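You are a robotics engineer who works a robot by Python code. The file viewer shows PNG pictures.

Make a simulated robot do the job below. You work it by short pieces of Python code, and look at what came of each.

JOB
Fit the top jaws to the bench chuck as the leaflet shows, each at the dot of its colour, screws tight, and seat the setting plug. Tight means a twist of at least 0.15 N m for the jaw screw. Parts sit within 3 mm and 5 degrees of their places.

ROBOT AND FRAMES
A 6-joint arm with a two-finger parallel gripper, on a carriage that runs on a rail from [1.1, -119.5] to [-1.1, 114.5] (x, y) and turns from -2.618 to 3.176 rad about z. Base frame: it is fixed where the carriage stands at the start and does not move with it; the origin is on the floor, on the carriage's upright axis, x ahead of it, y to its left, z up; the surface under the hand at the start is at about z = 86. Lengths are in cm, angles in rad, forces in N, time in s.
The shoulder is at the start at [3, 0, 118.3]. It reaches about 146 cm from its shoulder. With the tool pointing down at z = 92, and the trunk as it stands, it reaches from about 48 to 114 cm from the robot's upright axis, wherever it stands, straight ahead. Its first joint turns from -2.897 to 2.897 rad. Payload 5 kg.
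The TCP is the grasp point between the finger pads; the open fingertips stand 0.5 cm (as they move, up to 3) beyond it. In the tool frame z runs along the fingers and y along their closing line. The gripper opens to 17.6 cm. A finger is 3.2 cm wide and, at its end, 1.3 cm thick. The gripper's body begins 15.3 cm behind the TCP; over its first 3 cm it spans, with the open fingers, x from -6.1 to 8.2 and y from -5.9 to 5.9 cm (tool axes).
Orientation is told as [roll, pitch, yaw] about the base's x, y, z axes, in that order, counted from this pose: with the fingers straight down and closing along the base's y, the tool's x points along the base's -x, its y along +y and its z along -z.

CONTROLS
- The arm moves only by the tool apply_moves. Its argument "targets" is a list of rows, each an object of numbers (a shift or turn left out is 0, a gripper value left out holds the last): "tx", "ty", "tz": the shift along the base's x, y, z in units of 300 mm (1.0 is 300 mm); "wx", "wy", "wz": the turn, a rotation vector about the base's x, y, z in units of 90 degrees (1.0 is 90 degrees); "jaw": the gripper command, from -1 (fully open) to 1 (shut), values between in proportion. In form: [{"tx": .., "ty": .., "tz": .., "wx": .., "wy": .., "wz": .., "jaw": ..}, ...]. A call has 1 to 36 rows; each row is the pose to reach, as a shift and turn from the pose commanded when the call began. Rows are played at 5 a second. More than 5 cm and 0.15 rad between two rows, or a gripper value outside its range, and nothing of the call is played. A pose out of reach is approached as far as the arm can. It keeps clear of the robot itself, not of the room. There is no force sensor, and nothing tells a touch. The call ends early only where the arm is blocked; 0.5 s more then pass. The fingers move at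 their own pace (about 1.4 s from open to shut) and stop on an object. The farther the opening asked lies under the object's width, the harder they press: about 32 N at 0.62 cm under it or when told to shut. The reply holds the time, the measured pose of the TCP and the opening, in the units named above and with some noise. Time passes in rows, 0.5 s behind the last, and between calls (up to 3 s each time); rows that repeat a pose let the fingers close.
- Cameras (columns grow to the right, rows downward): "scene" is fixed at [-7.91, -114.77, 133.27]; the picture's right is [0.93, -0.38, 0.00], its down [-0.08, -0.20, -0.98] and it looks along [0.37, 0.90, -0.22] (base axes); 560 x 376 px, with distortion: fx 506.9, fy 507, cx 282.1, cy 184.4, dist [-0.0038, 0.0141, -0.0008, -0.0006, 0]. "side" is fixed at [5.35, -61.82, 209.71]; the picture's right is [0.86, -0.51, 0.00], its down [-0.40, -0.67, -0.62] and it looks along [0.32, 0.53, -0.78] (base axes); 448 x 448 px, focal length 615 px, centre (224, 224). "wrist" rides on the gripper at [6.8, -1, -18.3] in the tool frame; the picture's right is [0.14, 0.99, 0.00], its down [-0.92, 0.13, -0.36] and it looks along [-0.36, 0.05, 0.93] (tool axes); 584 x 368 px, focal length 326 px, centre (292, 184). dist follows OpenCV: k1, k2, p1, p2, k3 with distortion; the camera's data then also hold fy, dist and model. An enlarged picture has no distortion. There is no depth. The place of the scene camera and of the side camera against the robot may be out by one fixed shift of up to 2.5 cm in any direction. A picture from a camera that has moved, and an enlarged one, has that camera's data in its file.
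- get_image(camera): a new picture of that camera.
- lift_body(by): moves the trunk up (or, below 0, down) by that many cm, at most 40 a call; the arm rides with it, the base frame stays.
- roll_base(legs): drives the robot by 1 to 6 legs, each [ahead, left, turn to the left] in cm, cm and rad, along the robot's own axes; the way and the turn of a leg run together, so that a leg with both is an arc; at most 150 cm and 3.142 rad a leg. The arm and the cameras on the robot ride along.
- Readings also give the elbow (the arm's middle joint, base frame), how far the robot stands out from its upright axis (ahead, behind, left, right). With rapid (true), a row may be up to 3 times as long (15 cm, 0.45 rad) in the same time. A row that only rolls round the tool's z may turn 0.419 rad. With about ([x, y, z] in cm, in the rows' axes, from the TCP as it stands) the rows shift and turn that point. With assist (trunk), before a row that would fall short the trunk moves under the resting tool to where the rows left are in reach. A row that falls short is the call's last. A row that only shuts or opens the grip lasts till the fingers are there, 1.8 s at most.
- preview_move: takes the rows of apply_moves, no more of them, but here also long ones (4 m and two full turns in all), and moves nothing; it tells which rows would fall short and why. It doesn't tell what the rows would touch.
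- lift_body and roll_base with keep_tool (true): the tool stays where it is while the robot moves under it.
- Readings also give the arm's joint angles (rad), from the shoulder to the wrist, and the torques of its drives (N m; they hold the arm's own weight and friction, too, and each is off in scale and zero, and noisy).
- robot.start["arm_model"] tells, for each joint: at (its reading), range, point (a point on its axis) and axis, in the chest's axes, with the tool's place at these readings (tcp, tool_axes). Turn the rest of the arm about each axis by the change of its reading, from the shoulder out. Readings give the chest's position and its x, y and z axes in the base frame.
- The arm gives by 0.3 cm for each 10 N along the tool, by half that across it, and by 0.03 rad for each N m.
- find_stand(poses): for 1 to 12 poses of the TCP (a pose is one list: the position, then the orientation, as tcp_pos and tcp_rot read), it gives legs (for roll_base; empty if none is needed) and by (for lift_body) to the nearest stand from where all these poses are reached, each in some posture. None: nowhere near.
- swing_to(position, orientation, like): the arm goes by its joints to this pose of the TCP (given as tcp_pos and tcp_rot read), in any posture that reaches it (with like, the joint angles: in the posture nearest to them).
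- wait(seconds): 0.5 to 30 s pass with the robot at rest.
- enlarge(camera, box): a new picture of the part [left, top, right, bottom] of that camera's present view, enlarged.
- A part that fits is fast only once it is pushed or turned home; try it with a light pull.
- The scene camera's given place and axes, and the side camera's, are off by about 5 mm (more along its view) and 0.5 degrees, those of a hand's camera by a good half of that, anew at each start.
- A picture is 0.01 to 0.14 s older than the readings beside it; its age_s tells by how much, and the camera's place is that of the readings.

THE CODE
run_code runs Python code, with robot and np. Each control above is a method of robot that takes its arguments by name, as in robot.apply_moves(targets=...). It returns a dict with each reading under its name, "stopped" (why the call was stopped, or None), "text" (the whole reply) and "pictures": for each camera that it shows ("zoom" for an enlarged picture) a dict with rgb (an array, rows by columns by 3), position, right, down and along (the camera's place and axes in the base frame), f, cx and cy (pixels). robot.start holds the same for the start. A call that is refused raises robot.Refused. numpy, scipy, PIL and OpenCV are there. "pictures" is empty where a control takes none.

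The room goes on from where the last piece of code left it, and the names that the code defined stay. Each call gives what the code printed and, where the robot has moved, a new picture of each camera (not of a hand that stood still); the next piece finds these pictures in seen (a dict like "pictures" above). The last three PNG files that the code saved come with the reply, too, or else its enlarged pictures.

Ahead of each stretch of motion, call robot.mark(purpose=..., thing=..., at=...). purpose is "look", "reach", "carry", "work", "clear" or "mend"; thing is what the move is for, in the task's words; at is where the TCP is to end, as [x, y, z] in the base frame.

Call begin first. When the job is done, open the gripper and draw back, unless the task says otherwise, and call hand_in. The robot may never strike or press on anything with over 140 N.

Request:
begin()

```text
The code runs in /workdir/runs/start0.
t: 0.0
tcp_pos: [68.12, 11.38, 122.46]
tcp_rot: [0.001, 0.003, 0.0]
grip_width: 17.6
joint angles: [-0.173, 0.321, 0.0, 1.848, 0.0, 0.972, 0.173]
joint torques: [2.83, -32.95, 0.13, -13.54, 0.39, -0.12, -0.18]
elbow: [27.34, 4.39, 178.54]
trunk travel left (down, up): [-15.0, 20.0]
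robot x, y, heading: [0.19, -0.02, -0.003]
stands out: [74.3, 24.7, 137.6, 142.7]
chest position: [-0.06, -0.05, 118.24]
chest axes: [[1.0, 0.0, 0.0], [0.0, 1.0, 0.0], [0.0, 0.0, 1.0]]
at 0 s; pictures: scene, wrist, side
```

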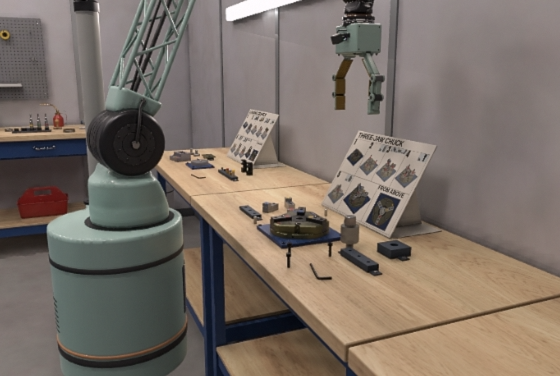

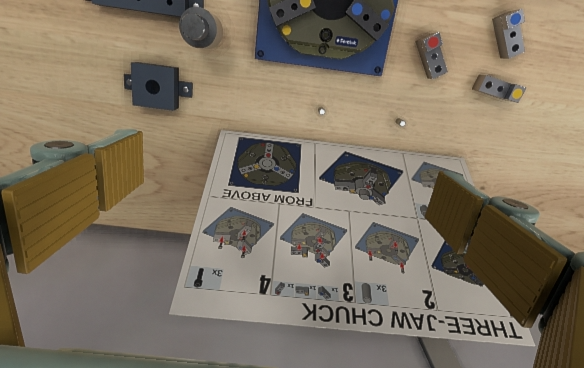

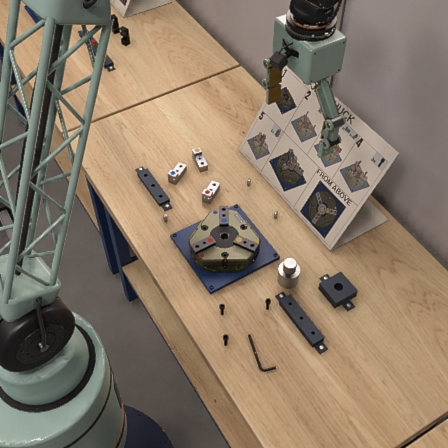

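```python
from PIL import Image
import json
print(robot.start.keys())
print(robot.start['arm_model'])
print(robot.start['text'])
def save(p,name,rot=False):
    im=Image.fromarray(np.asarray(p['rgb']).astype(np.uint8))
    if rot: im=im.rotate(180)
    im.save(name); print(name, im.size)
for k,p in robot.start['pictures'].items():
    print(k,{a:b for a,b in p.items() if a!='rgb'})
z=robot.enlarge(camera='wrist',box=[160,120,360,345]);save(z['pictures']['zoom'],'a.png',True)
z=robot.enlarge(camera='wrist',box=[340,120,540,345]);save(z['pictures']['zoom'],'b.png',True)
z=robot.enlarge(camera='scene',box=[315,120,445,245]);save(z['pictures']['zoom'],'c.png')
```

```text
dict_keys(['stopped', 'text', 't', 'tcp_pos', 'tcp_rot', 'grip_width', 'joint angles', 'joint torques', 'elbow', 'trunk travel left (down, up)', 'robot x, y, heading', 'stands out', 'chest position', 'chest axes', 'pictures', 'arm_model'])
{'at': [-0.17331, 0.32044, 0.0, 1.84813, -0.00017, 0.97285, 0.17331], 'range': [[-2.86234, 2.86234], [-1.46608, 2.05949], [0.0, 0.0], [0.03491, 2.56563], [-2.86234, 2.86234], [-2.00713, 2.00713], [-3.00197, 3.00197]], 'point': [[3.0, 0.0, -17.8], [3.0, 0.0, 0.0], [9.05, 1.06, 18.5], [27.36, 4.27, 60.24], [42.12, 6.85, 55.48], [68.16, 11.41, 37.48], [68.16, 11.41, 30.48]], 'axis': [[0.0, 0.0, -1.0], [-0.1724, 0.985, 0.0], [0.0, 0.0, 0.0], [-0.1724, 0.985, 0.0], [0.8142, 0.1425, -0.5629], [-0.1725, 0.985, -0.0001], [0.0, -0.0001, -1.0]], 'slides': [False, False, False, False, False, False, False], 'tcp': [68.16, 11.4, 4.18], 'tool_axes': [[-1.0, -0.0001, 0.0], [-0.0001, 1.0, -0.0001], [0.0, -0.0001, -1.0]]}
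t: 0.0
tcp_pos: [68.12, 11.38, 122.46]
tcp_rot: [0.001, 0.003, 0.0]
grip_width: 17.6
joint angles: [-0.173, 0.321, 0.0, 1.848, 0.0, 0.972, 0.173]
joint torques: [2.83, -32.95, 0.13, -13.54, 0.39, -0.12, -0.18]
elbow: [27.34, 4.39, 178.54]
trunk travel left (down, up): [-15.0, 20.0]
robot x, y, heading: [0.19, -0.02, -0.003]
stands out: [74.3, 24.7, 137.6, 142.7]
chest position: [-0.06, -0.05, 118.24]
chest axes: [[1.0, 0.0, 0.0], [0.0, 1.0, 0.0], [0.0, 0.0, 1.0]]
scene {'position': array([  -7.91, -114.77,  133.27]), 'right': array([ 0.9261, -0.3772,  0.    ]), 'down': array([-0.0818, -0.2008, -0.9762]), 'along': array([ 0.3682,  0.9041, -0.2168]), 'f': 506.9, 'cx': 282.1, 'cy': 184.4, 'fy': 507.0, 'dist': array([-0.0038,  0.0141, -0.0008, -0.0006,  0.    ]), 'model': 'radial', 'age_s': 0.017}
wrist {'position': array([ 61.26,  10.34, 140.74]), 'right': array([-0.1383,  0.9904, -0.0019]), 'down': array([0.9229, 0.1295, 0.3626]), 'along': array([ 0.3594,  0.0484, -0.9319]), 'f': 325.8, 'cx': 292.0, 'cy': 184.0, 'age_s': 0.024}
side {'position': array([  5.35, -61.82, 209.71]), 'right': array([ 0.8578, -0.514 ,  0.    ]), 'down': array([-0.402 , -0.6709, -0.6231]), 'along': array([ 0.3203,  0.5345, -0.7821]), 'f': 615.4, 'cx': 224.0, 'cy': 224.0, 'age_s': 0.033}
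a.png (584, 368)
b.png (584, 368)
c.png (560, 375)
at 0 s; pictures: a.png, b.png, c.png
```

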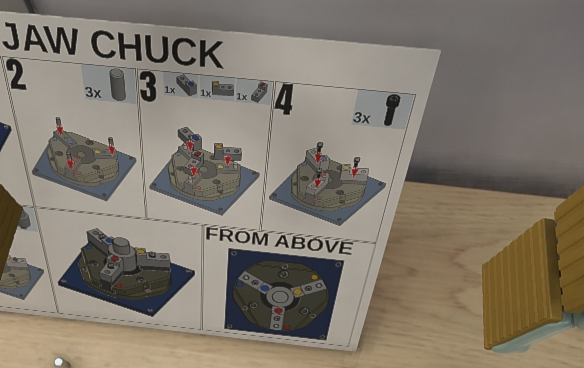

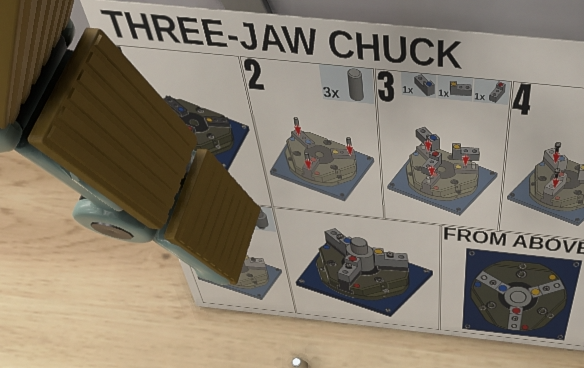

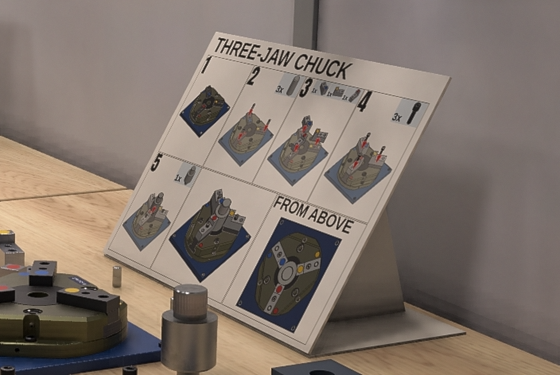

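```python
def zoom(cam,box,name,rot=False,up=2):
    z=robot.enlarge(camera=cam,box=box)['pictures']['zoom']
    im=Image.fromarray(np.asarray(z['rgb']).astype(np.uint8))
    if rot: im=im.rotate(180)
    if up!=1: im=im.resize((int(im.size[0]*up),int(im.size[1]*up)),Image.LANCZOS)
    im.save(name)
    return z
z=zoom('wrist',[345,208,445,312],'a.png',True)
z=zoom('wrist',[265,205,365,305],'b.png',True)
z=zoom('wrist',[185,200,285,300],'c.png',True)
print({a:b for a,b in z.items() if a!='rgb'})
```

```text
{'position': array([ 61.26,  10.34, 140.74]), 'right': array([-0.1383,  0.9904, -0.0019]), 'down': array([0.9229, 0.1295, 0.3626]), 'along': array([ 0.3594,  0.0484, -0.9319]), 'f': 1198.8, 'cx': 501.8, 'cy': -58.9, 'age_s': 0.024}
at 0 s; pictures: a.png, b.png, c.png
```

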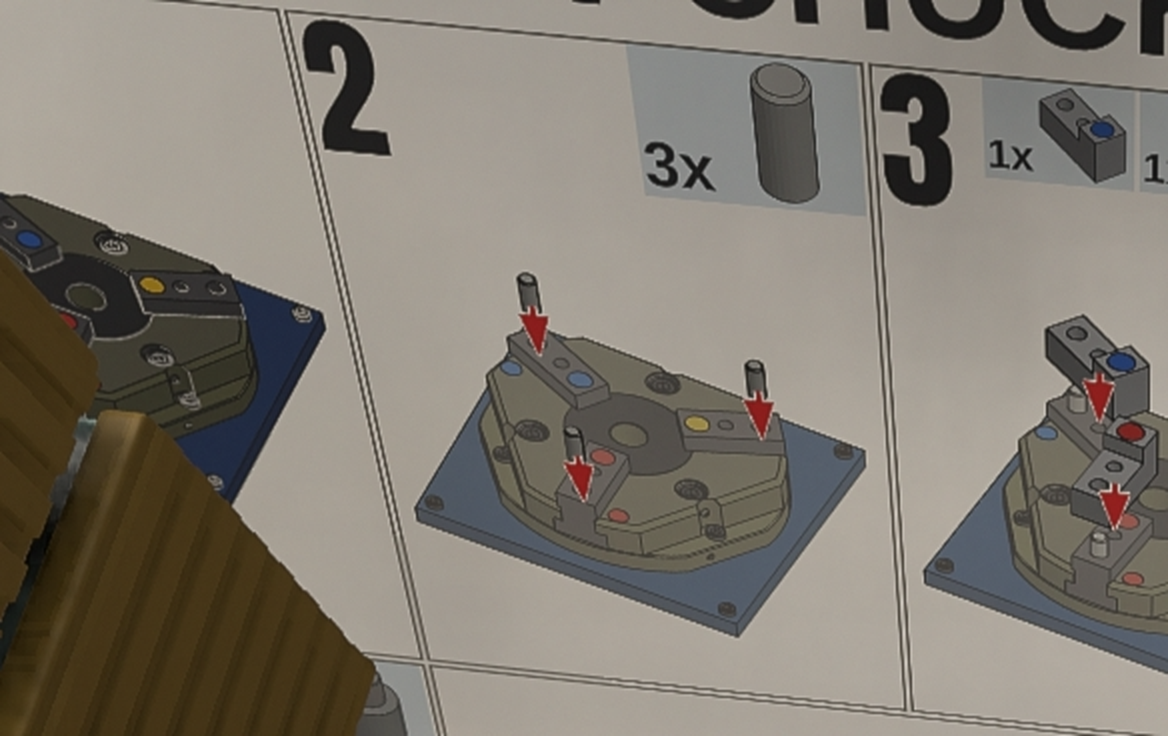

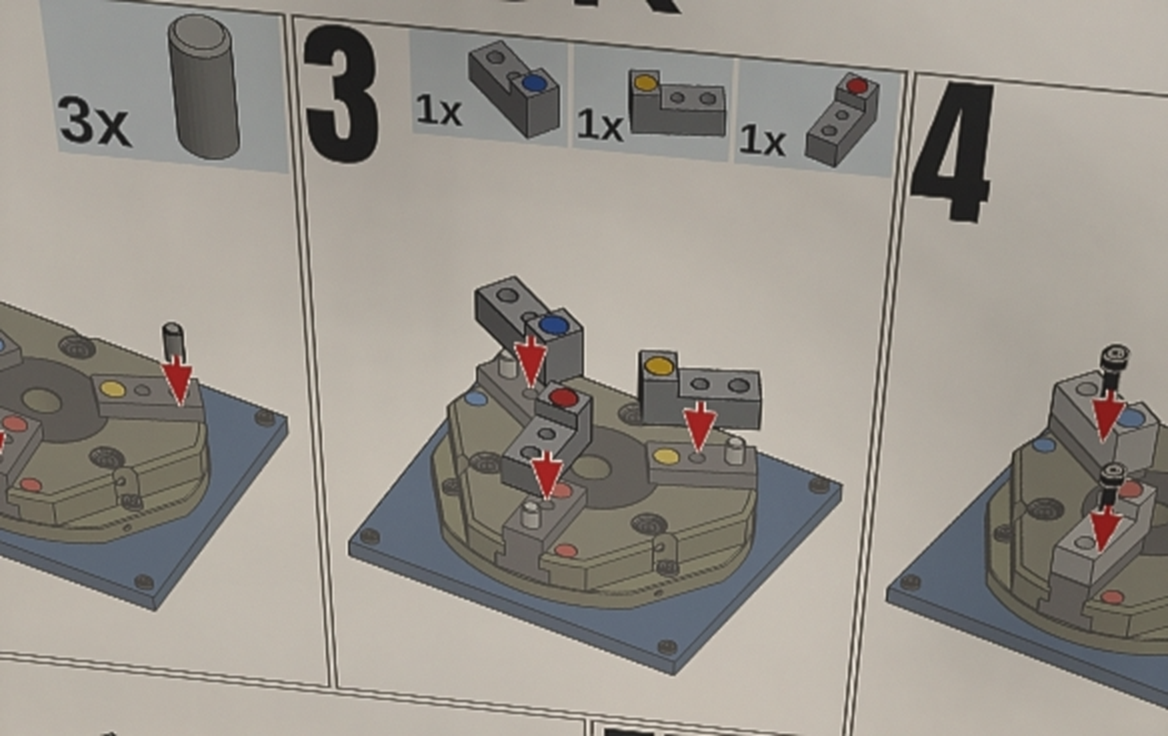

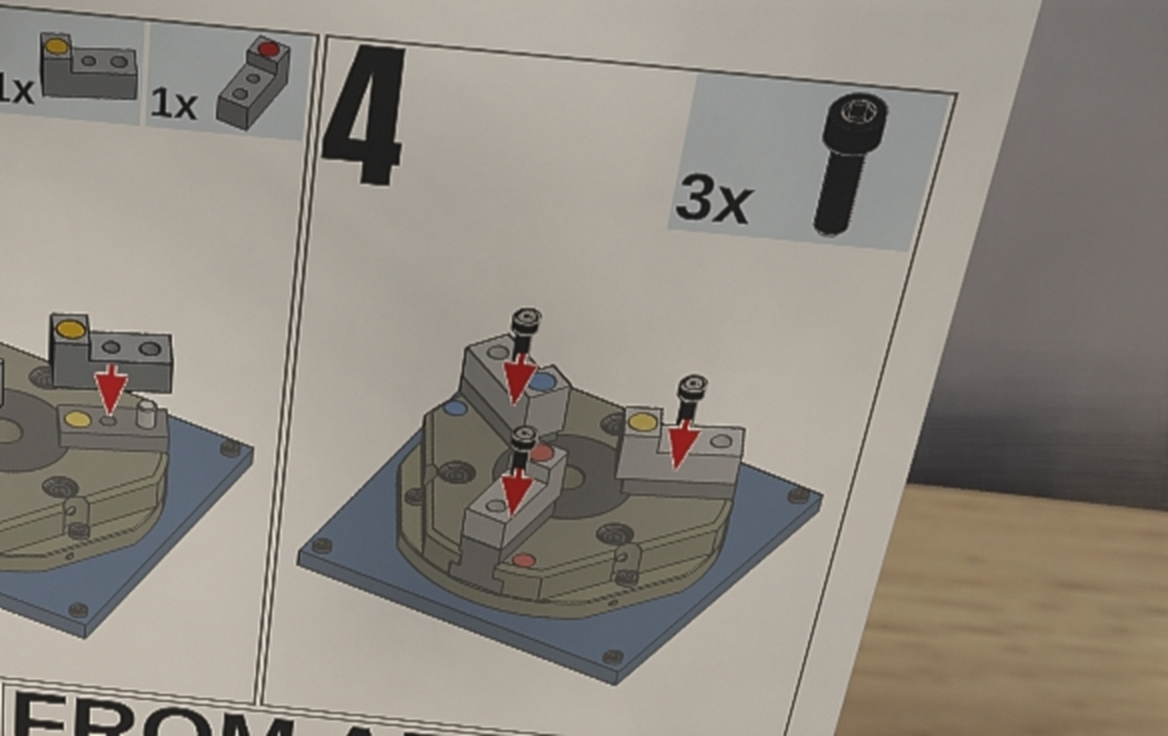

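```python
z=zoom('wrist',[220,135,317,200],'a.png',True)
z=zoom('wrist',[312,140,410,215],'b.png',True)
z=zoom('side',[238,85,318,185],'c.png')
```

```text
at 0 s; pictures: a.png, b.png, c.png
```

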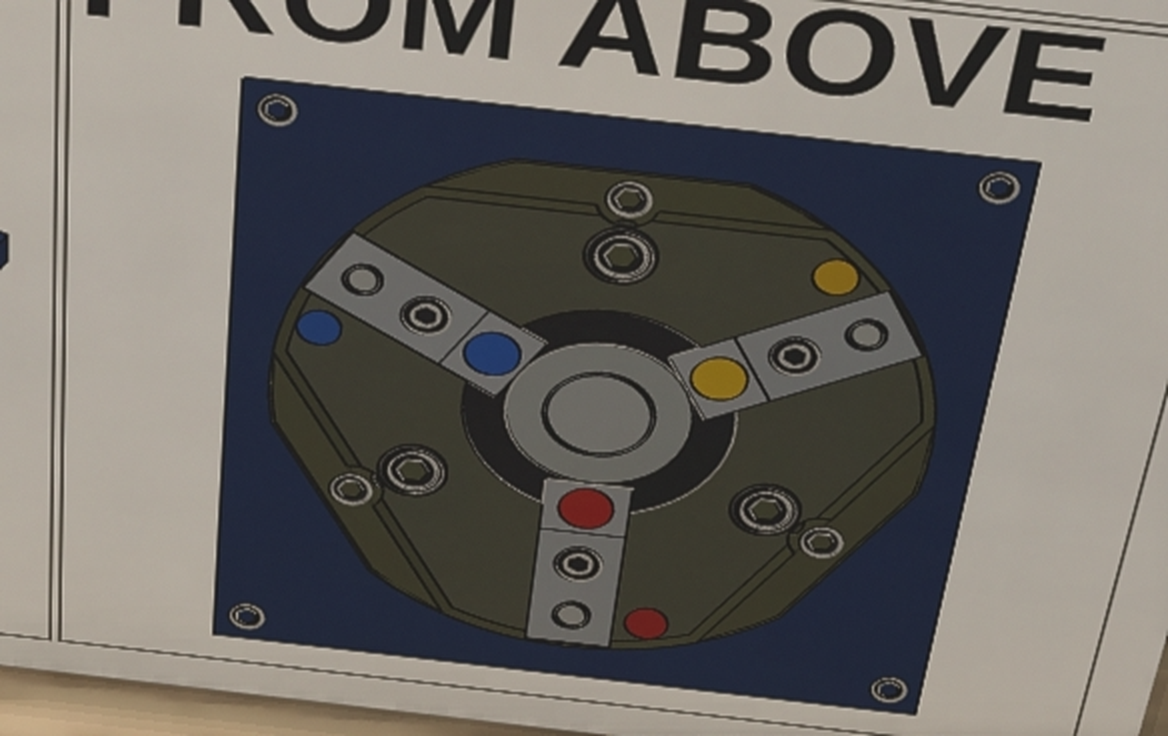

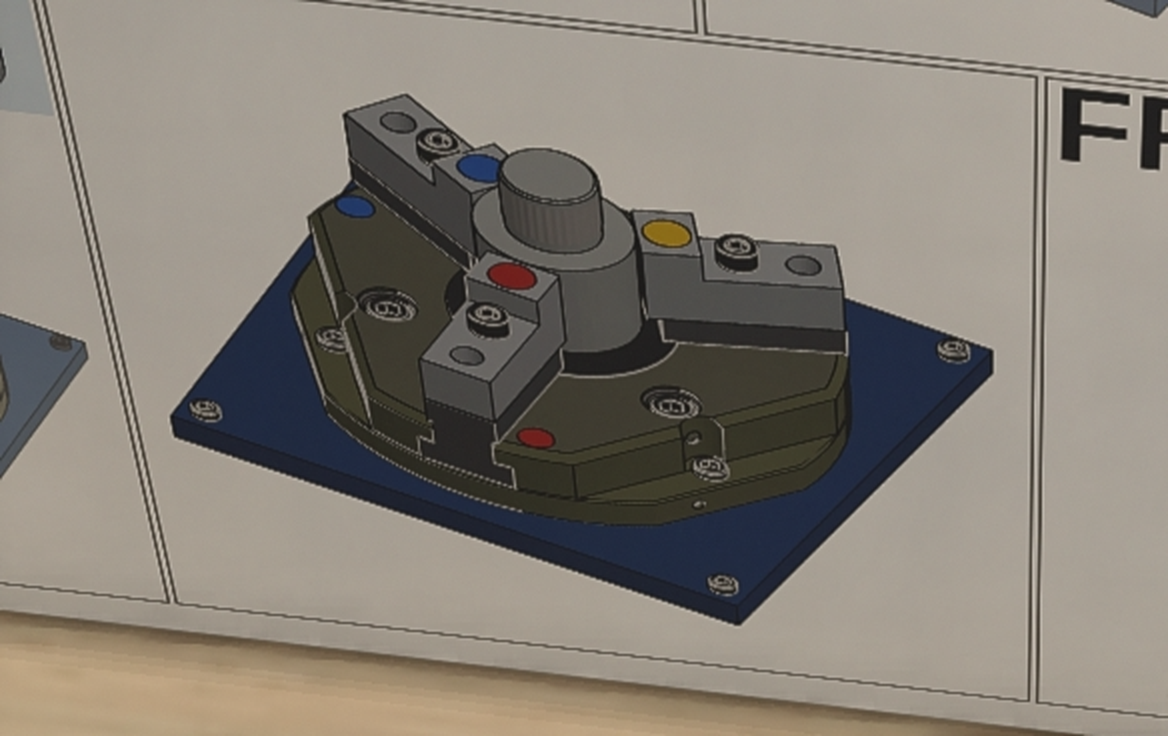

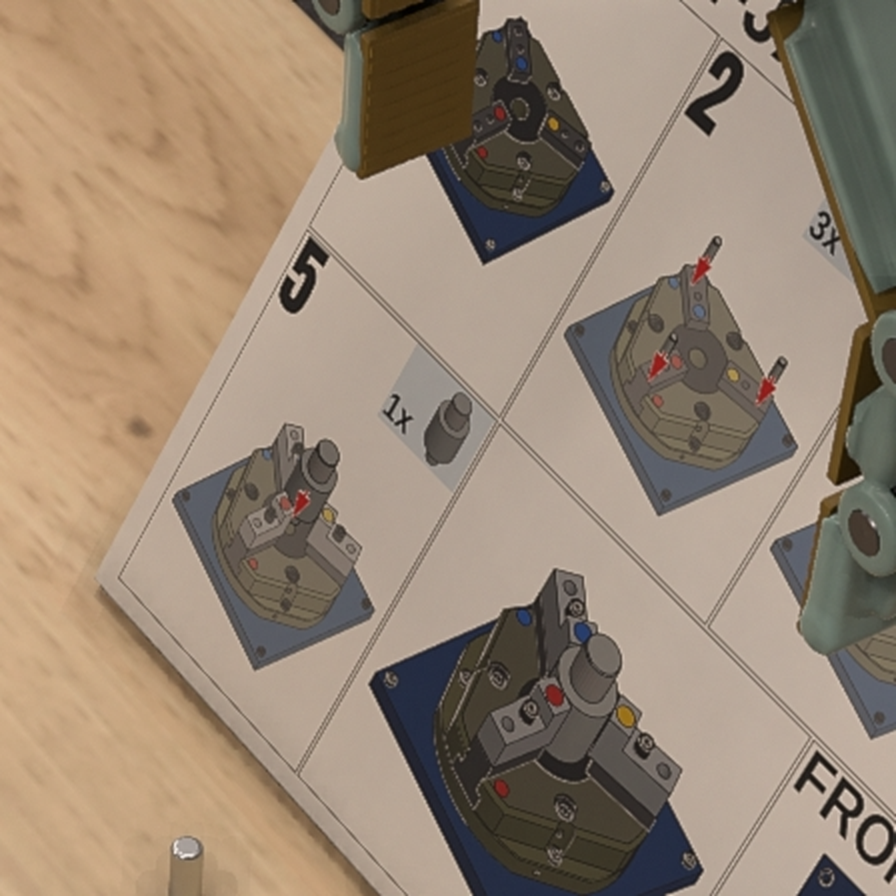

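```python
Z={}
Z['s_chuck']=zoom('side',[165,190,285,310],'a.png')
Z['s_jaws']=zoom('side',[130,135,230,235],'b.png')
Z['s_scr']=zoom('side',[205,250,335,380],'c.png')
```

```text
at 0 s; pictures: a.png, b.png, c.png
```

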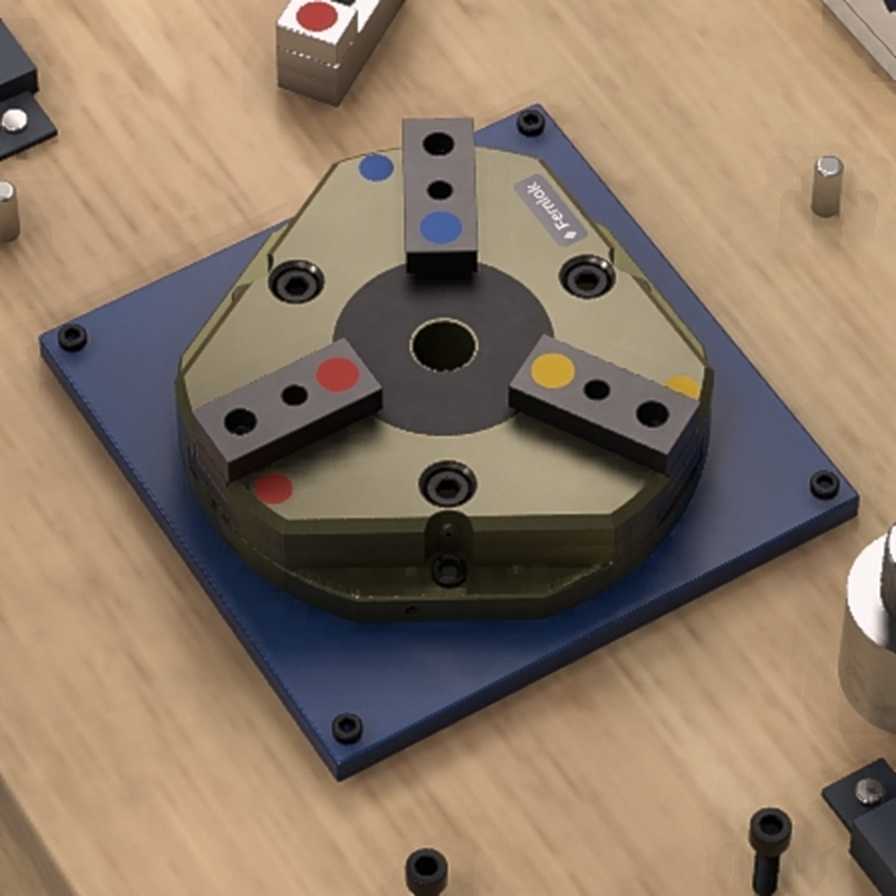

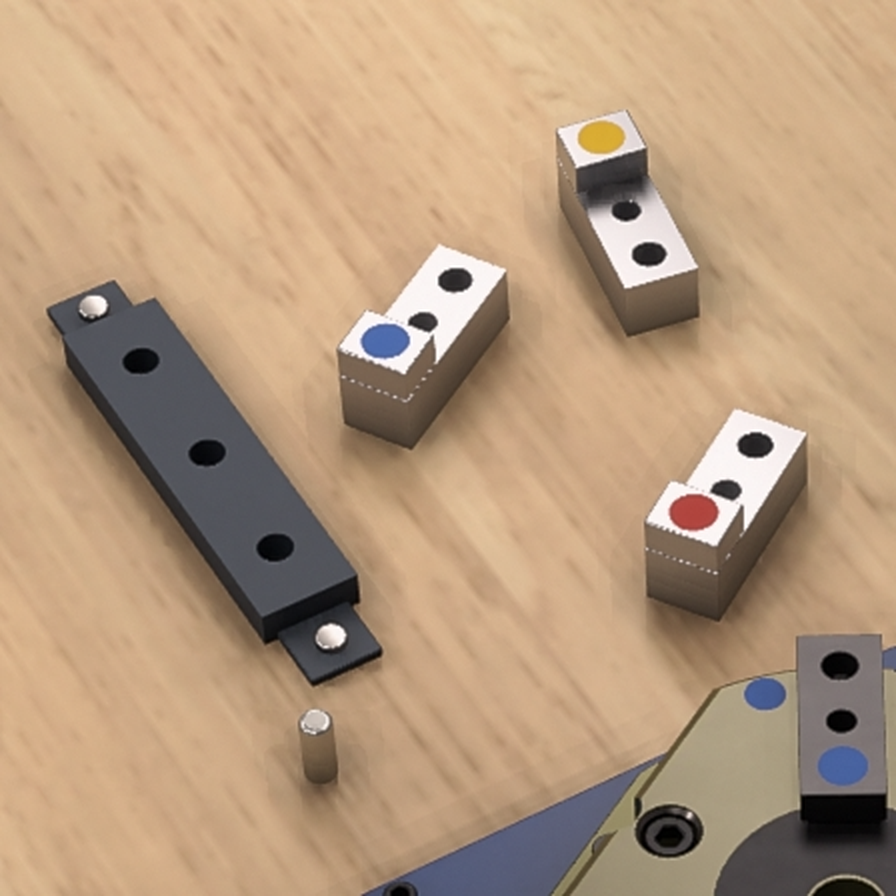

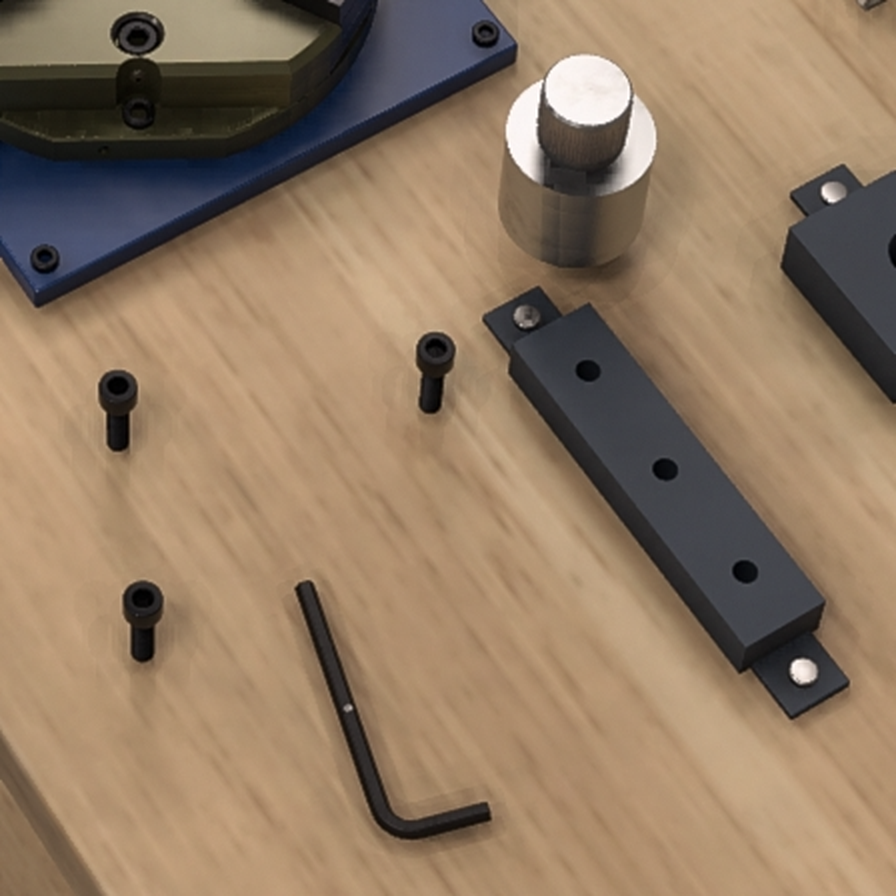

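```python
Z['c_chuck']=zoom('scene',[250,190,350,255],'a.png')
Z['c_scr']=zoom('scene',[275,225,365,285],'b.png')
Z['c_plug']=zoom('scene',[325,205,420,280],'c.png')
```

```text
at 0 s; pictures: a.png, b.png, c.png
```

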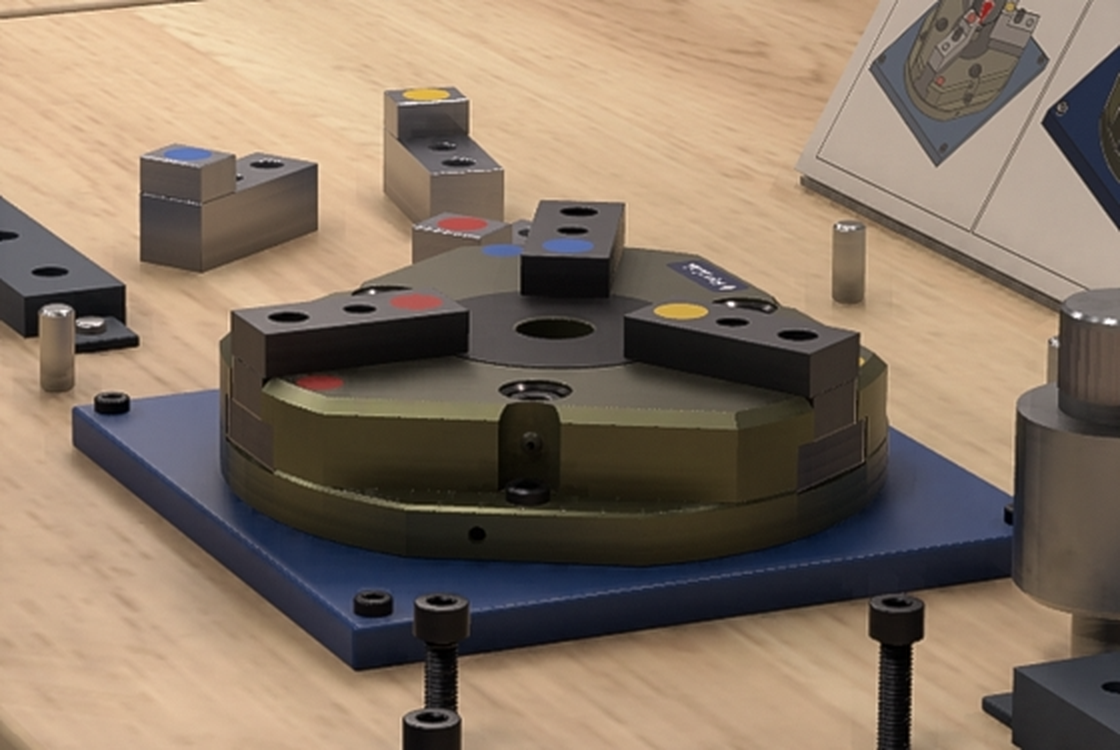

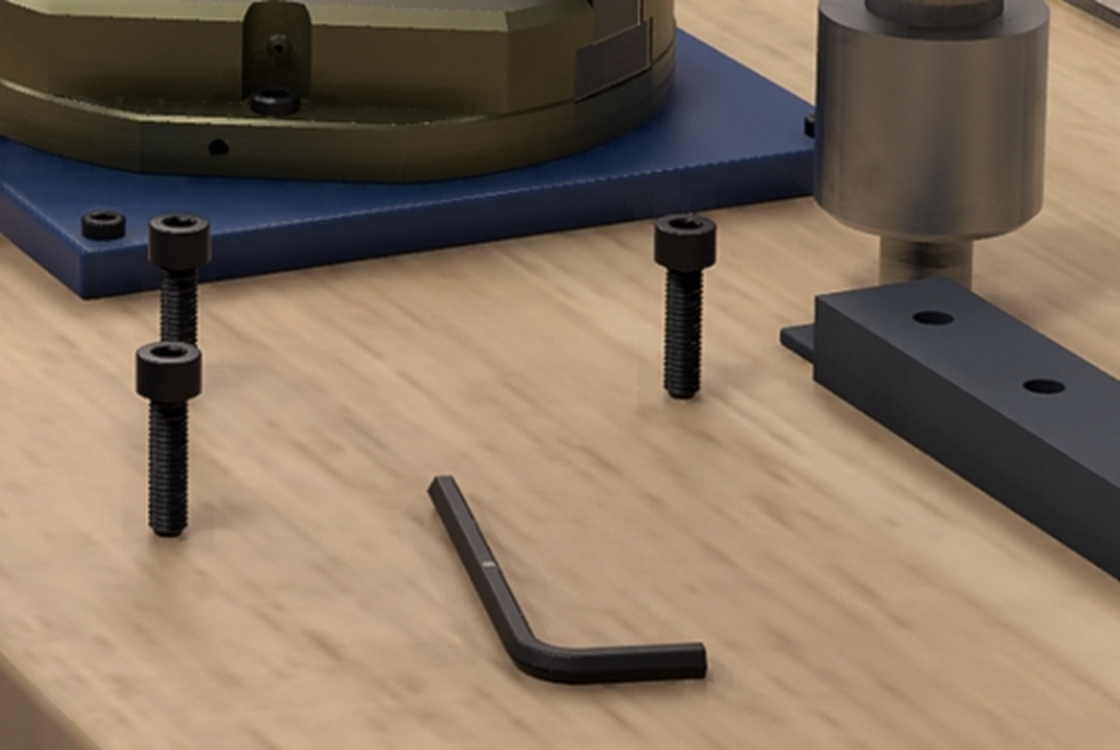

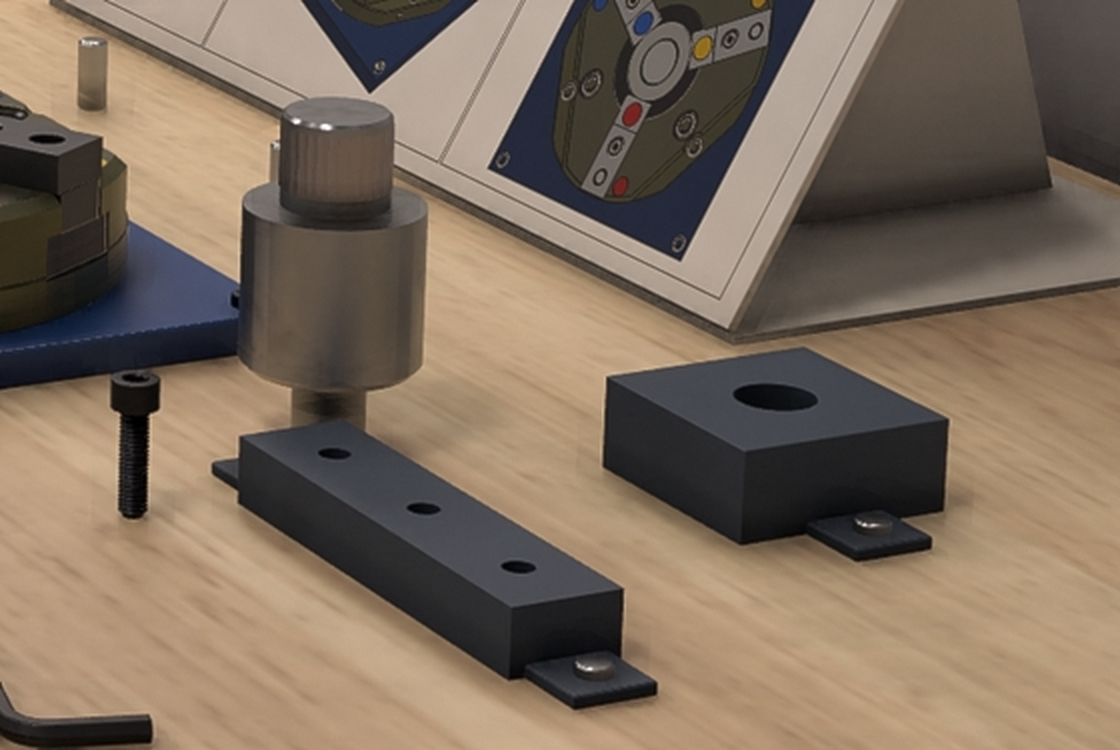

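```python
Z['w_chuck']=zoom('wrist',[245,0,415,135],'a.png')
Z['w_jaws']=zoom('wrist',[390,0,560,135],'b.png')
Z['w_plug']=zoom('wrist',[90,0,260,120],'c.png')
```

```text
at 0 s; pictures: a.png, b.png, c.png
```

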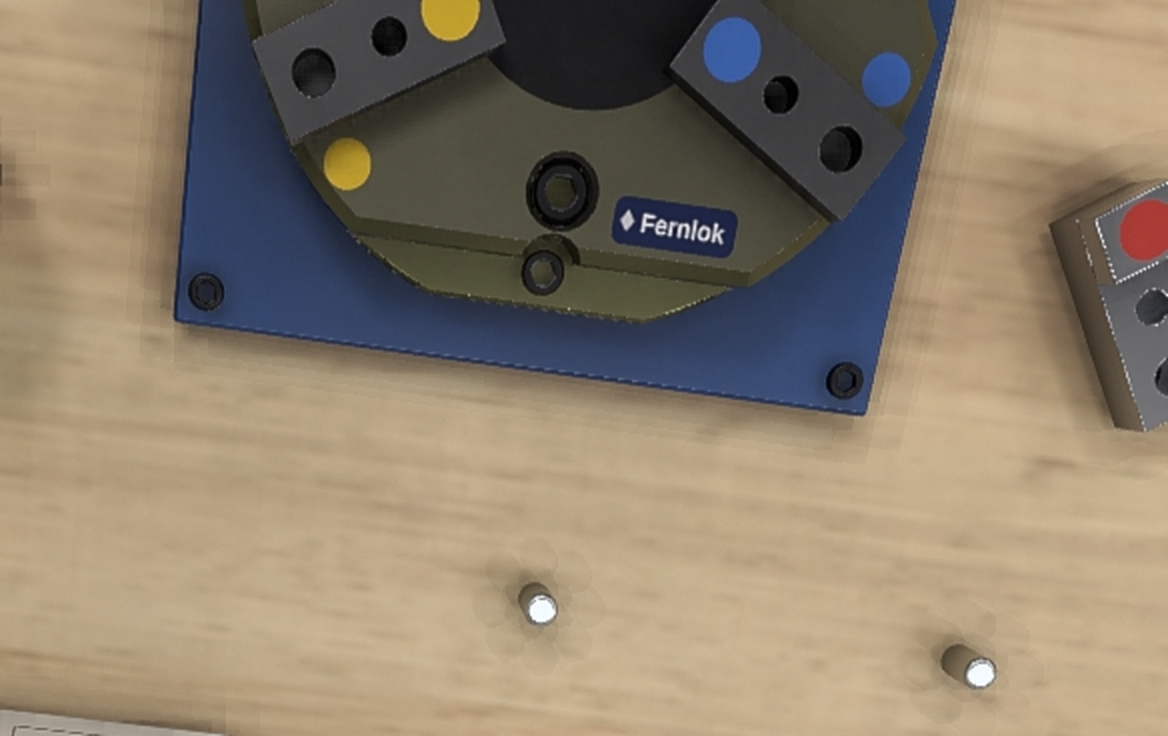

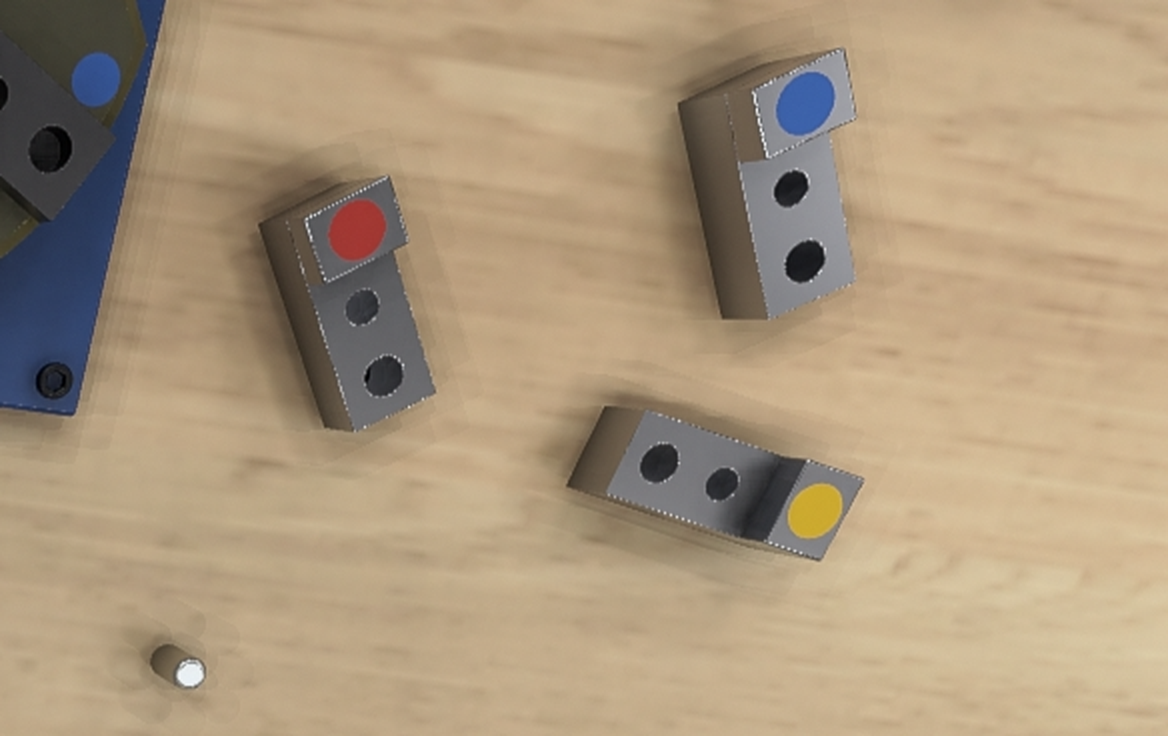

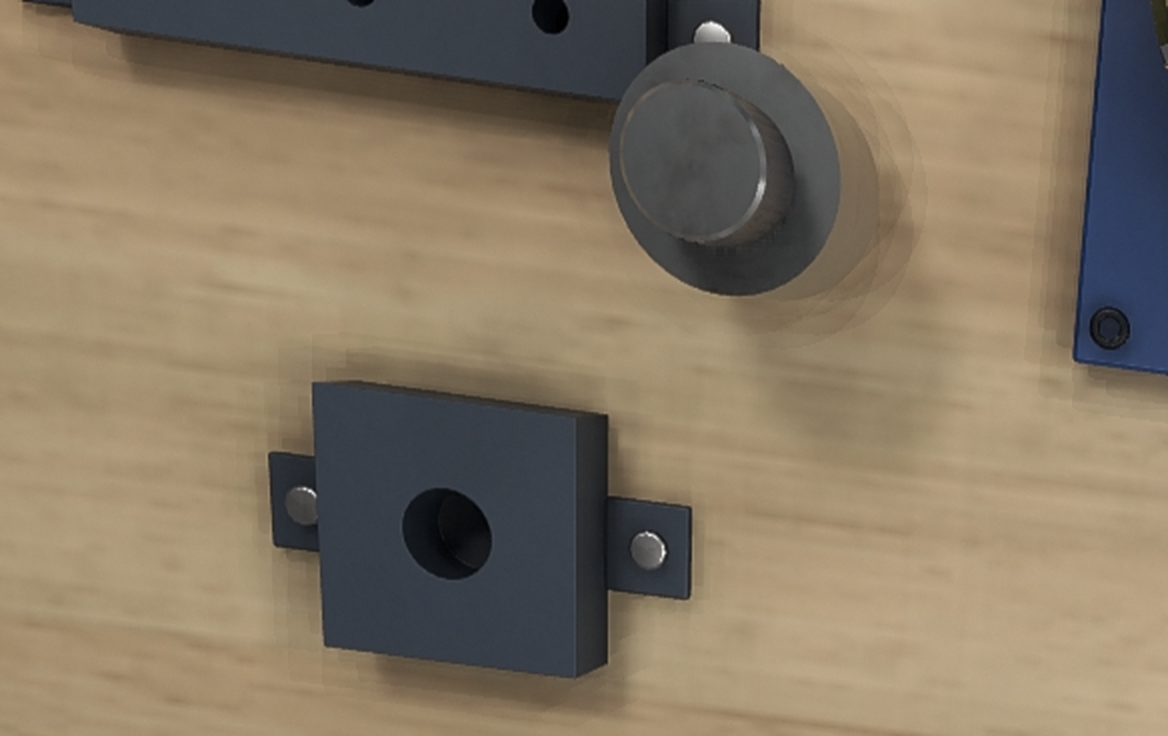

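```python
def ray(p,u,v,up=1):
    u=u/up;v=v/up
    d=np.array(p['along'])+np.array(p['right'])*(u-p['cx'])/p['f']+np.array(p['down'])*(v-p['cy'])/p.get('fy',p['f'])
    return np.array(p['position'],float),d/np.linalg.norm(d)
def tri(rs):
    A=np.zeros((3,3));b=np.zeros(3)
    for o,d in rs:
        M=np.eye(3)-np.outer(d,d);A+=M;b+=M@o
    x=np.linalg.solve(A,b)
    return x,[round(float(np.linalg.norm((np.eye(3)-np.outer(d,d))@(x-o))),2) for o,d in rs]
def onz(r,z):
    o,d=r;return o+d*(z-o[2])/d[2]
def proj(p,X):
    d=np.array(X)-p['position'];z=d@p['along']
    return np.array([p['cx']+p['f']*(d@p['right'])/z,p['cy']+p.get('fy',p['f'])*(d@p['down'])/z])
obs={
'bpin':[('s_chuck',438,143),('c_chuck',579,211),('w_chuck',840,149)],
'bscr':[('s_chuck',439,190),('c_chuck',572,230),('w_chuck',780,94)],
'bdot':[('s_chuck',440,227),('c_chuck',567,245),('w_chuck',732,49)],
'ypin':[('s_chuck',652,412),('c_chuck',798,335),('w_chuck',313,72)],
'yscr':[('s_chuck',596,389),('c_chuck',732,321),('w_chuck',388,36)],
'rpin':[('s_chuck',240,421),('c_chuck',289,317)],
'rscr':[('s_chuck',294,395),('c_chuck',360,308)],
'cen':[('s_chuck',444,345),('c_chuck',555,328)],
'P1':[('s_chuck',828,166),('c_chuck',848,226),('w_chuck',980,673)],
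'P3':[('s_jaws',315,721),('c_chuck',56,310)],
'Jr':[('s_jaws',693,511),('c_chuck',463,224),('w_jaws',357,229)],
'Jb':[('s_jaws',384,340),('c_chuck',187,153),('w_jaws',805,103)],
'Jy':[('s_jaws',601,137),('c_chuck',426,94),('w_jaws',815,511)],
'Jbp':[('s_jaws',455,279),('c_chuck',267,163),('w_jaws',805,261)],
'Jyp':[('s_jaws',648,253),('c_chuck',458,161),('w_jaws',659,463)],
'Jys':[('s_jaws',626,209),('c_chuck',443,146),('w_jaws',722,484)],
'S1':[('s_scr',118,385),('c_scr',179,222)],
'S2':[('s_scr',142,597),('c_scr',168,351)],
'S3':[('s_scr',435,348),('c_scr',686,223)],
'S2b':[('s_scr',142,653),('c_scr',167,529)],
'plug':[('s_scr',588,90),('c_plug',337,113),('w_plug',691,161)],
'K1':[('s_scr',304,584),('c_scr',440,482)],
'K2':[('s_scr',490,811),('c_scr',706,660)],
}
for k,l in obs.items():
    rs=[ray(Z[a],u,v,2) for a,u,v in l]
    x,e=tri(rs);print(k,x.round(2),e, tri(rs[:2])[0].round(2))
```

```text
bpin [55.29 21.73 92.62] [0.5, 1.02, 1.03] [55.19 22.61 92.39]
bscr [54.29 20.   92.62] [0.49, 1.02, 1.04] [54.18 20.85 92.4 ]
bdot [53.52 18.63 92.64] [0.49, 1.0, 1.02] [53.41 19.48 92.41]
ypin [55.42  8.68 92.77] [0.45, 0.99, 1.01] [55.36  9.57 92.38]
yscr [54.39 10.37 92.76] [0.45, 0.99, 1.02] [54.3  11.23 92.42]
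rpin [43.95 15.98 92.37] [0.52, 0.52] [43.95 15.98 92.37]
rscr [45.93 15.97 92.4 ] [0.52, 0.52] [45.93 15.97 92.4 ]
cen [51.49 16.   91.24] [0.54, 0.54] [51.49 16.   91.24]
P1 [67.6  24.68 88.77] [6.53, 3.47, 4.21] [62.43 14.92 93.73]
P3 [42.95 31.2  88.58] [0.61, 0.61] [42.95 31.2  88.58]
Jr [55.76 30.86 89.83] [0.55, 1.03, 1.03] [55.68 31.74 89.66]
Jb [51.26 41.6  89.65] [0.59, 1.06, 1.04] [51.11 42.34 89.69]
Jy [60.98 45.79 89.66] [0.55, 1.13, 1.05] [60.81 46.48 89.69]
Jbp [54.74 43.77 88.48] [0.58, 1.08, 1.04] [54.59 44.51 88.51]
Jyp [60.31 41.65 88.57] [0.54, 1.11, 1.08] [60.16 42.43 88.53]
Jys [60.65 43.64 88.54] [0.56, 1.11, 1.06] [60.51 44.43 88.5 ]
S1 [41.44  0.13 90.07] [0.47, 0.47] [41.44  0.13 90.07]
S2 [38.18 -6.9  90.07] [0.42, 0.42] [38.18 -6.9  90.07]
S3 [51.1  -4.03 90.12] [0.43, 0.43] [51.1  -4.03 90.12]
S2b [38.17 -6.92 86.37] [0.43, 0.43] [38.17 -6.92 86.37]
plug [58.7  -1.78 96.07] [0.32, 0.99, 0.98] [58.63 -1.03 95.63]
K1 [43.8  -7.67 86.8 ] [0.46, 0.46] [43.8  -7.67 86.8 ]
K2 [ 44.66 -17.31  86.65] [0.39, 0.39] [ 44.66 -17.31  86.65]
at 0 s; pictures: none, as the robot has not moved
```

```python
for i in range(4):
    r=robot.get_image(camera='wrist')
    p=r['pictures']['wrist']
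    print({k:v for k,v in r.items() if k not in('pictures','text')} if i==0 else (r.get('t'),r.get('tcp_pos'),r.get('tcp_rot')), p['position'],p['right'],p['along'])
print(r['text'])
poses=[[67.6,24.7,90,0,0,0],[43,30.5,90,0,0,0],[44,15.3,96,0,0,0],[38.2,-7.6,92,0,0,0],[53,42,90,0,0,0],[58.7,-1.8,98,0,0,0],[44,-12,89,0,0,0]]
print(robot.find_stand(poses=poses)['text'])
import inspect
print([m for m in dir(robot) if not m.startswith('_')])
```

```text
{'stopped': None, 'taken': ''} [ 61.26  10.34 140.74] [-0.1383  0.9904 -0.0019] [ 0.3594  0.0484 -0.9319]
(None, None, None) [ 61.26  10.34 140.74] [-0.1383  0.9904 -0.0019] [ 0.3594  0.0484 -0.9319]
(None, None, None) [ 61.26  10.34 140.74] [-0.1383  0.9904 -0.0019] [ 0.3594  0.0484 -0.9319]
(None, None, None) [ 61.26  10.34 140.74] [-0.1383  0.9904 -0.0019] [ 0.3594  0.0484 -0.9319]
taken
legs: [[-0.14, 15.0, 0.0]]
by: -10.0
['Refused', 'start']
at 0 s; pictures: scene, wrist, side
```

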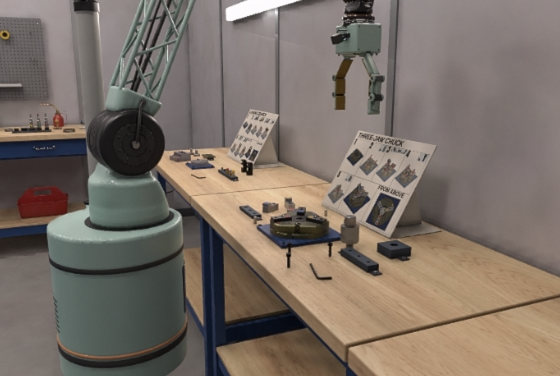

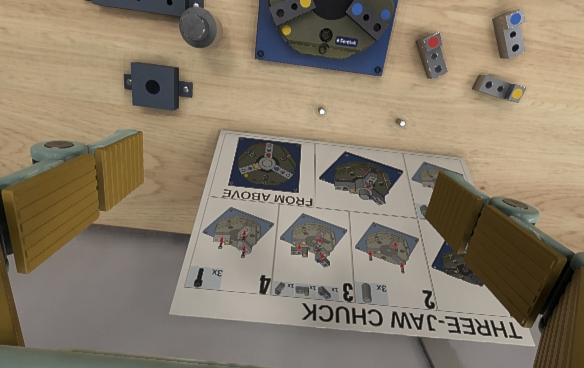

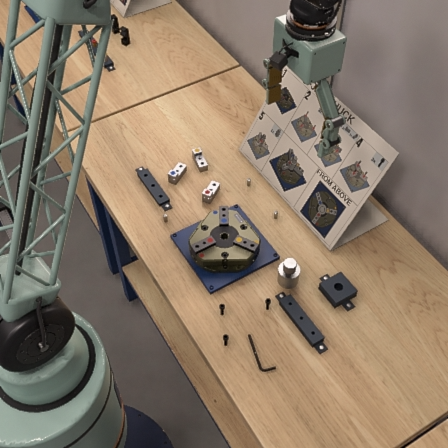

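```python
import cv2
from scipy.spatial.transform import Rotation as Rot
from scipy.optimize import least_squares
from scipy import ndimage as ndi
from PIL import ImageDraw
SZ={'wrist':(584,368),'side':(448,448),'scene':(560,376)}
DEL={c:np.zeros(6) for c in SZ}
def camR(p):
    R=np.array([p['right'],p['down'],p['along']],float).T
    U,_,Vt=np.linalg.svd(R);return U@Vt
def cor(p,cam,d=None):
    d=DEL[cam] if d is None else d
    R=camR(p);q=dict(p);R2=R@Rot.from_rotvec(d[:3]).as_matrix()
    q['position']=np.array(p['position'])+R@d[3:];q['right'],q['down'],q['along']=R2.T
    return q
def projn(p,X):
    d=np.atleast_2d(X)-p['position'];z=d@p['along']
    return np.stack([p['cx']+p['f']*(d@p['right'])/z,p['cy']+p.get('fy',p['f'])*(d@p['down'])/z],-1)
def meta(p): return {k:v for k,v in p.items() if k!='rgb'}
OBS=[]  # (name,cam,viewid,pic meta,uv,sigma px)
for k,l in obs.items():
    if k=='P1': continue
    for a,u,v in l:
        cam={'s':'side','c':'scene','w':'wrist'}[a[0]]
        OBS.append((k,cam,0,meta(Z[a]),np.array([u/2,v/2]),1.0))
PT={};VD={}
def BA(OBS,verbose=True):
    from collections import Counter
    cnt=Counter(o[0] for o in OBS);O=[o for o in OBS if cnt[o[0]]>=2]
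    names=sorted({o[0] for o in O});views=sorted({o[2] for o in O if o[1]=='wrist'})
    X0=[tri([ray(cor(o[3],o[1]),*o[4]) for o in O if o[0]==n])[0] for n in names]
    cams=['wrist','side','scene']
    x0=np.concatenate([DEL[c] for c in cams]+[np.zeros(6*len(views))]+X0)
    Rs=np.array([camR(o[3]) for o in O]);Ps=np.array([o[3]['position'] for o in O],float)
    F=np.array([[o[3]['f'],o[3].get('fy',o[3]['f'])] for o in O]);C=np.array([[o[3]['cx'],o[3]['cy']] for o in O])
    UV=np.array([o[4] for o in O]);S=np.array([o[5] for o in O])
    ci=np.array([cams.index(o[1]) for o in O]);vi=np.array([views.index(o[2]) if o[1]=='wrist' else len(views) for o in O]);ni=np.array([names.index(o[0]) for o in O])
    pri=np.concatenate([[.005]*3+[.3]*3,[.009]*3+[1.5]*3,[.009]*3+[1.5]*3]+[[VS[0]]*3+[VS[1]]*3]*len(views))
    n0=18+6*len(views)
    def res(x):
        D=x[:18].reshape(3,6)[ci]+np.vstack([x[18:n0].reshape(-1,6),np.zeros(6)])[vi]
        X=x[n0:].reshape(-1,3)[ni]
        c=np.einsum('nij,ni->nj',Rs,X-Ps)-D[:,3:]
        c=Rot.from_rotvec(-D[:,:3]).apply(c)
        e=(C+F*c[:,:2]/c[:,2:]-UV)/S[:,None]
        return np.concatenate([e.ravel(),x[:n0]/pri])
    s=least_squares(res,x0,loss='soft_l1',f_scale=2.0,x_scale='jac')
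    x=s.x
    for i,c in enumerate(cams): DEL[c]=x[6*i:6*i+6]
    for i,v in enumerate(views): VD[v]=x[18+6*i:24+6*i]
    for i,n in enumerate(names): PT[n]=x[n0+3*i:n0+3*i+3]
    e=np.linalg.norm(res(x)[:2*len(O)].reshape(-1,2),axis=1)
    cov=np.linalg.inv(s.jac.T@s.jac);sd=np.sqrt(np.diag(cov))
    if verbose:
        print('rms',np.sqrt((e**2).mean()).round(2),'worst',[(O[i][0],O[i][1],O[i][2],e[i].round(1)) for i in np.argsort(-e)[:4]])
        for i,c in enumerate(cams): print(c,DEL[c].round(4),sd[6*i:6*i+6].round(4))
    return {n:sd[n0+3*i:n0+3*i+3] for i,n in enumerate(names)}
VS=[0.001,0.04]
np.set_printoptions(suppress=True,linewidth=160)
sd=BA(OBS)
for n in PT: print(n,PT[n].round(2),sd[n].round(2))
```

```text
rms 0.23 worst [('Jr', 'scene', 0, np.float64(0.6)), ('K1', 'side', 0, np.float64(0.6)), ('S3', 'side', 0, np.float64(0.5)), ('Jr', 'wrist', 0, np.float64(0.5))]
wrist [ 0.0004  0.0013  0.0011  0.043  -0.0395 -0.0141] [0.0048 0.0043 0.0041 0.2972 0.2948 0.2935]
side [-0.0028  0.0004 -0.0027  0.821   0.2402  0.01  ] [0.0047 0.0053 0.0052 0.7835 0.7739 0.9649]
scene [-0.0011  0.0074 -0.0023  0.7075 -0.1619 -0.1423] [0.0058 0.0041 0.0066 0.6677 0.8429 1.155 ]
Jb [51.93 40.65 89.9 ] [0.4  0.57 0.68]
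Jbp [55.39 42.8  88.73] [0.41 0.6  0.71]
Jr [56.42 30.11 89.93] [0.39 0.48 0.66]
Jy [61.59 44.8  89.89] [0.42 0.64 0.73]
Jyp [60.94 40.75 88.75] [0.42 0.59 0.72]
Jys [61.27 42.71 88.74] [0.42 0.61 0.73]
K1 [44.54 -9.03 87.14] [0.39 0.4  0.6 ]
K2 [ 45.38 -18.61  87.01] [0.4  0.43 0.6 ]
P3 [43.77 29.58 88.83] [0.4  0.48 0.65]
S1 [42.21 -1.27 90.37] [0.39 0.39 0.58]
S2 [38.96 -8.25 90.39] [0.4  0.4  0.57]
S2b [38.95 -8.29 86.71] [0.41 0.41 0.6 ]
S3 [51.83 -5.4  90.43] [0.38 0.38 0.58]
bdot [54.18 18.   92.64] [0.37 0.4  0.6 ]
bpin [55.95 21.08 92.63] [0.38 0.41 0.61]
bscr [54.96 19.37 92.62] [0.37 0.4  0.61]
cen [52.25 14.51 91.5 ] [0.38 0.4  0.6 ]
plug [59.34 -2.39 95.89] [0.36 0.37 0.55]
rpin [44.75 14.48 92.62] [0.39 0.4  0.59]
rscr [46.71 14.48 92.65] [0.38 0.4  0.59]
ypin [56.07  8.1  92.66] [0.37 0.37 0.59]
yscr [55.05  9.78 92.67] [0.37 0.37 0.59]
at 0 s; pictures: none, as the robot has not moved
```

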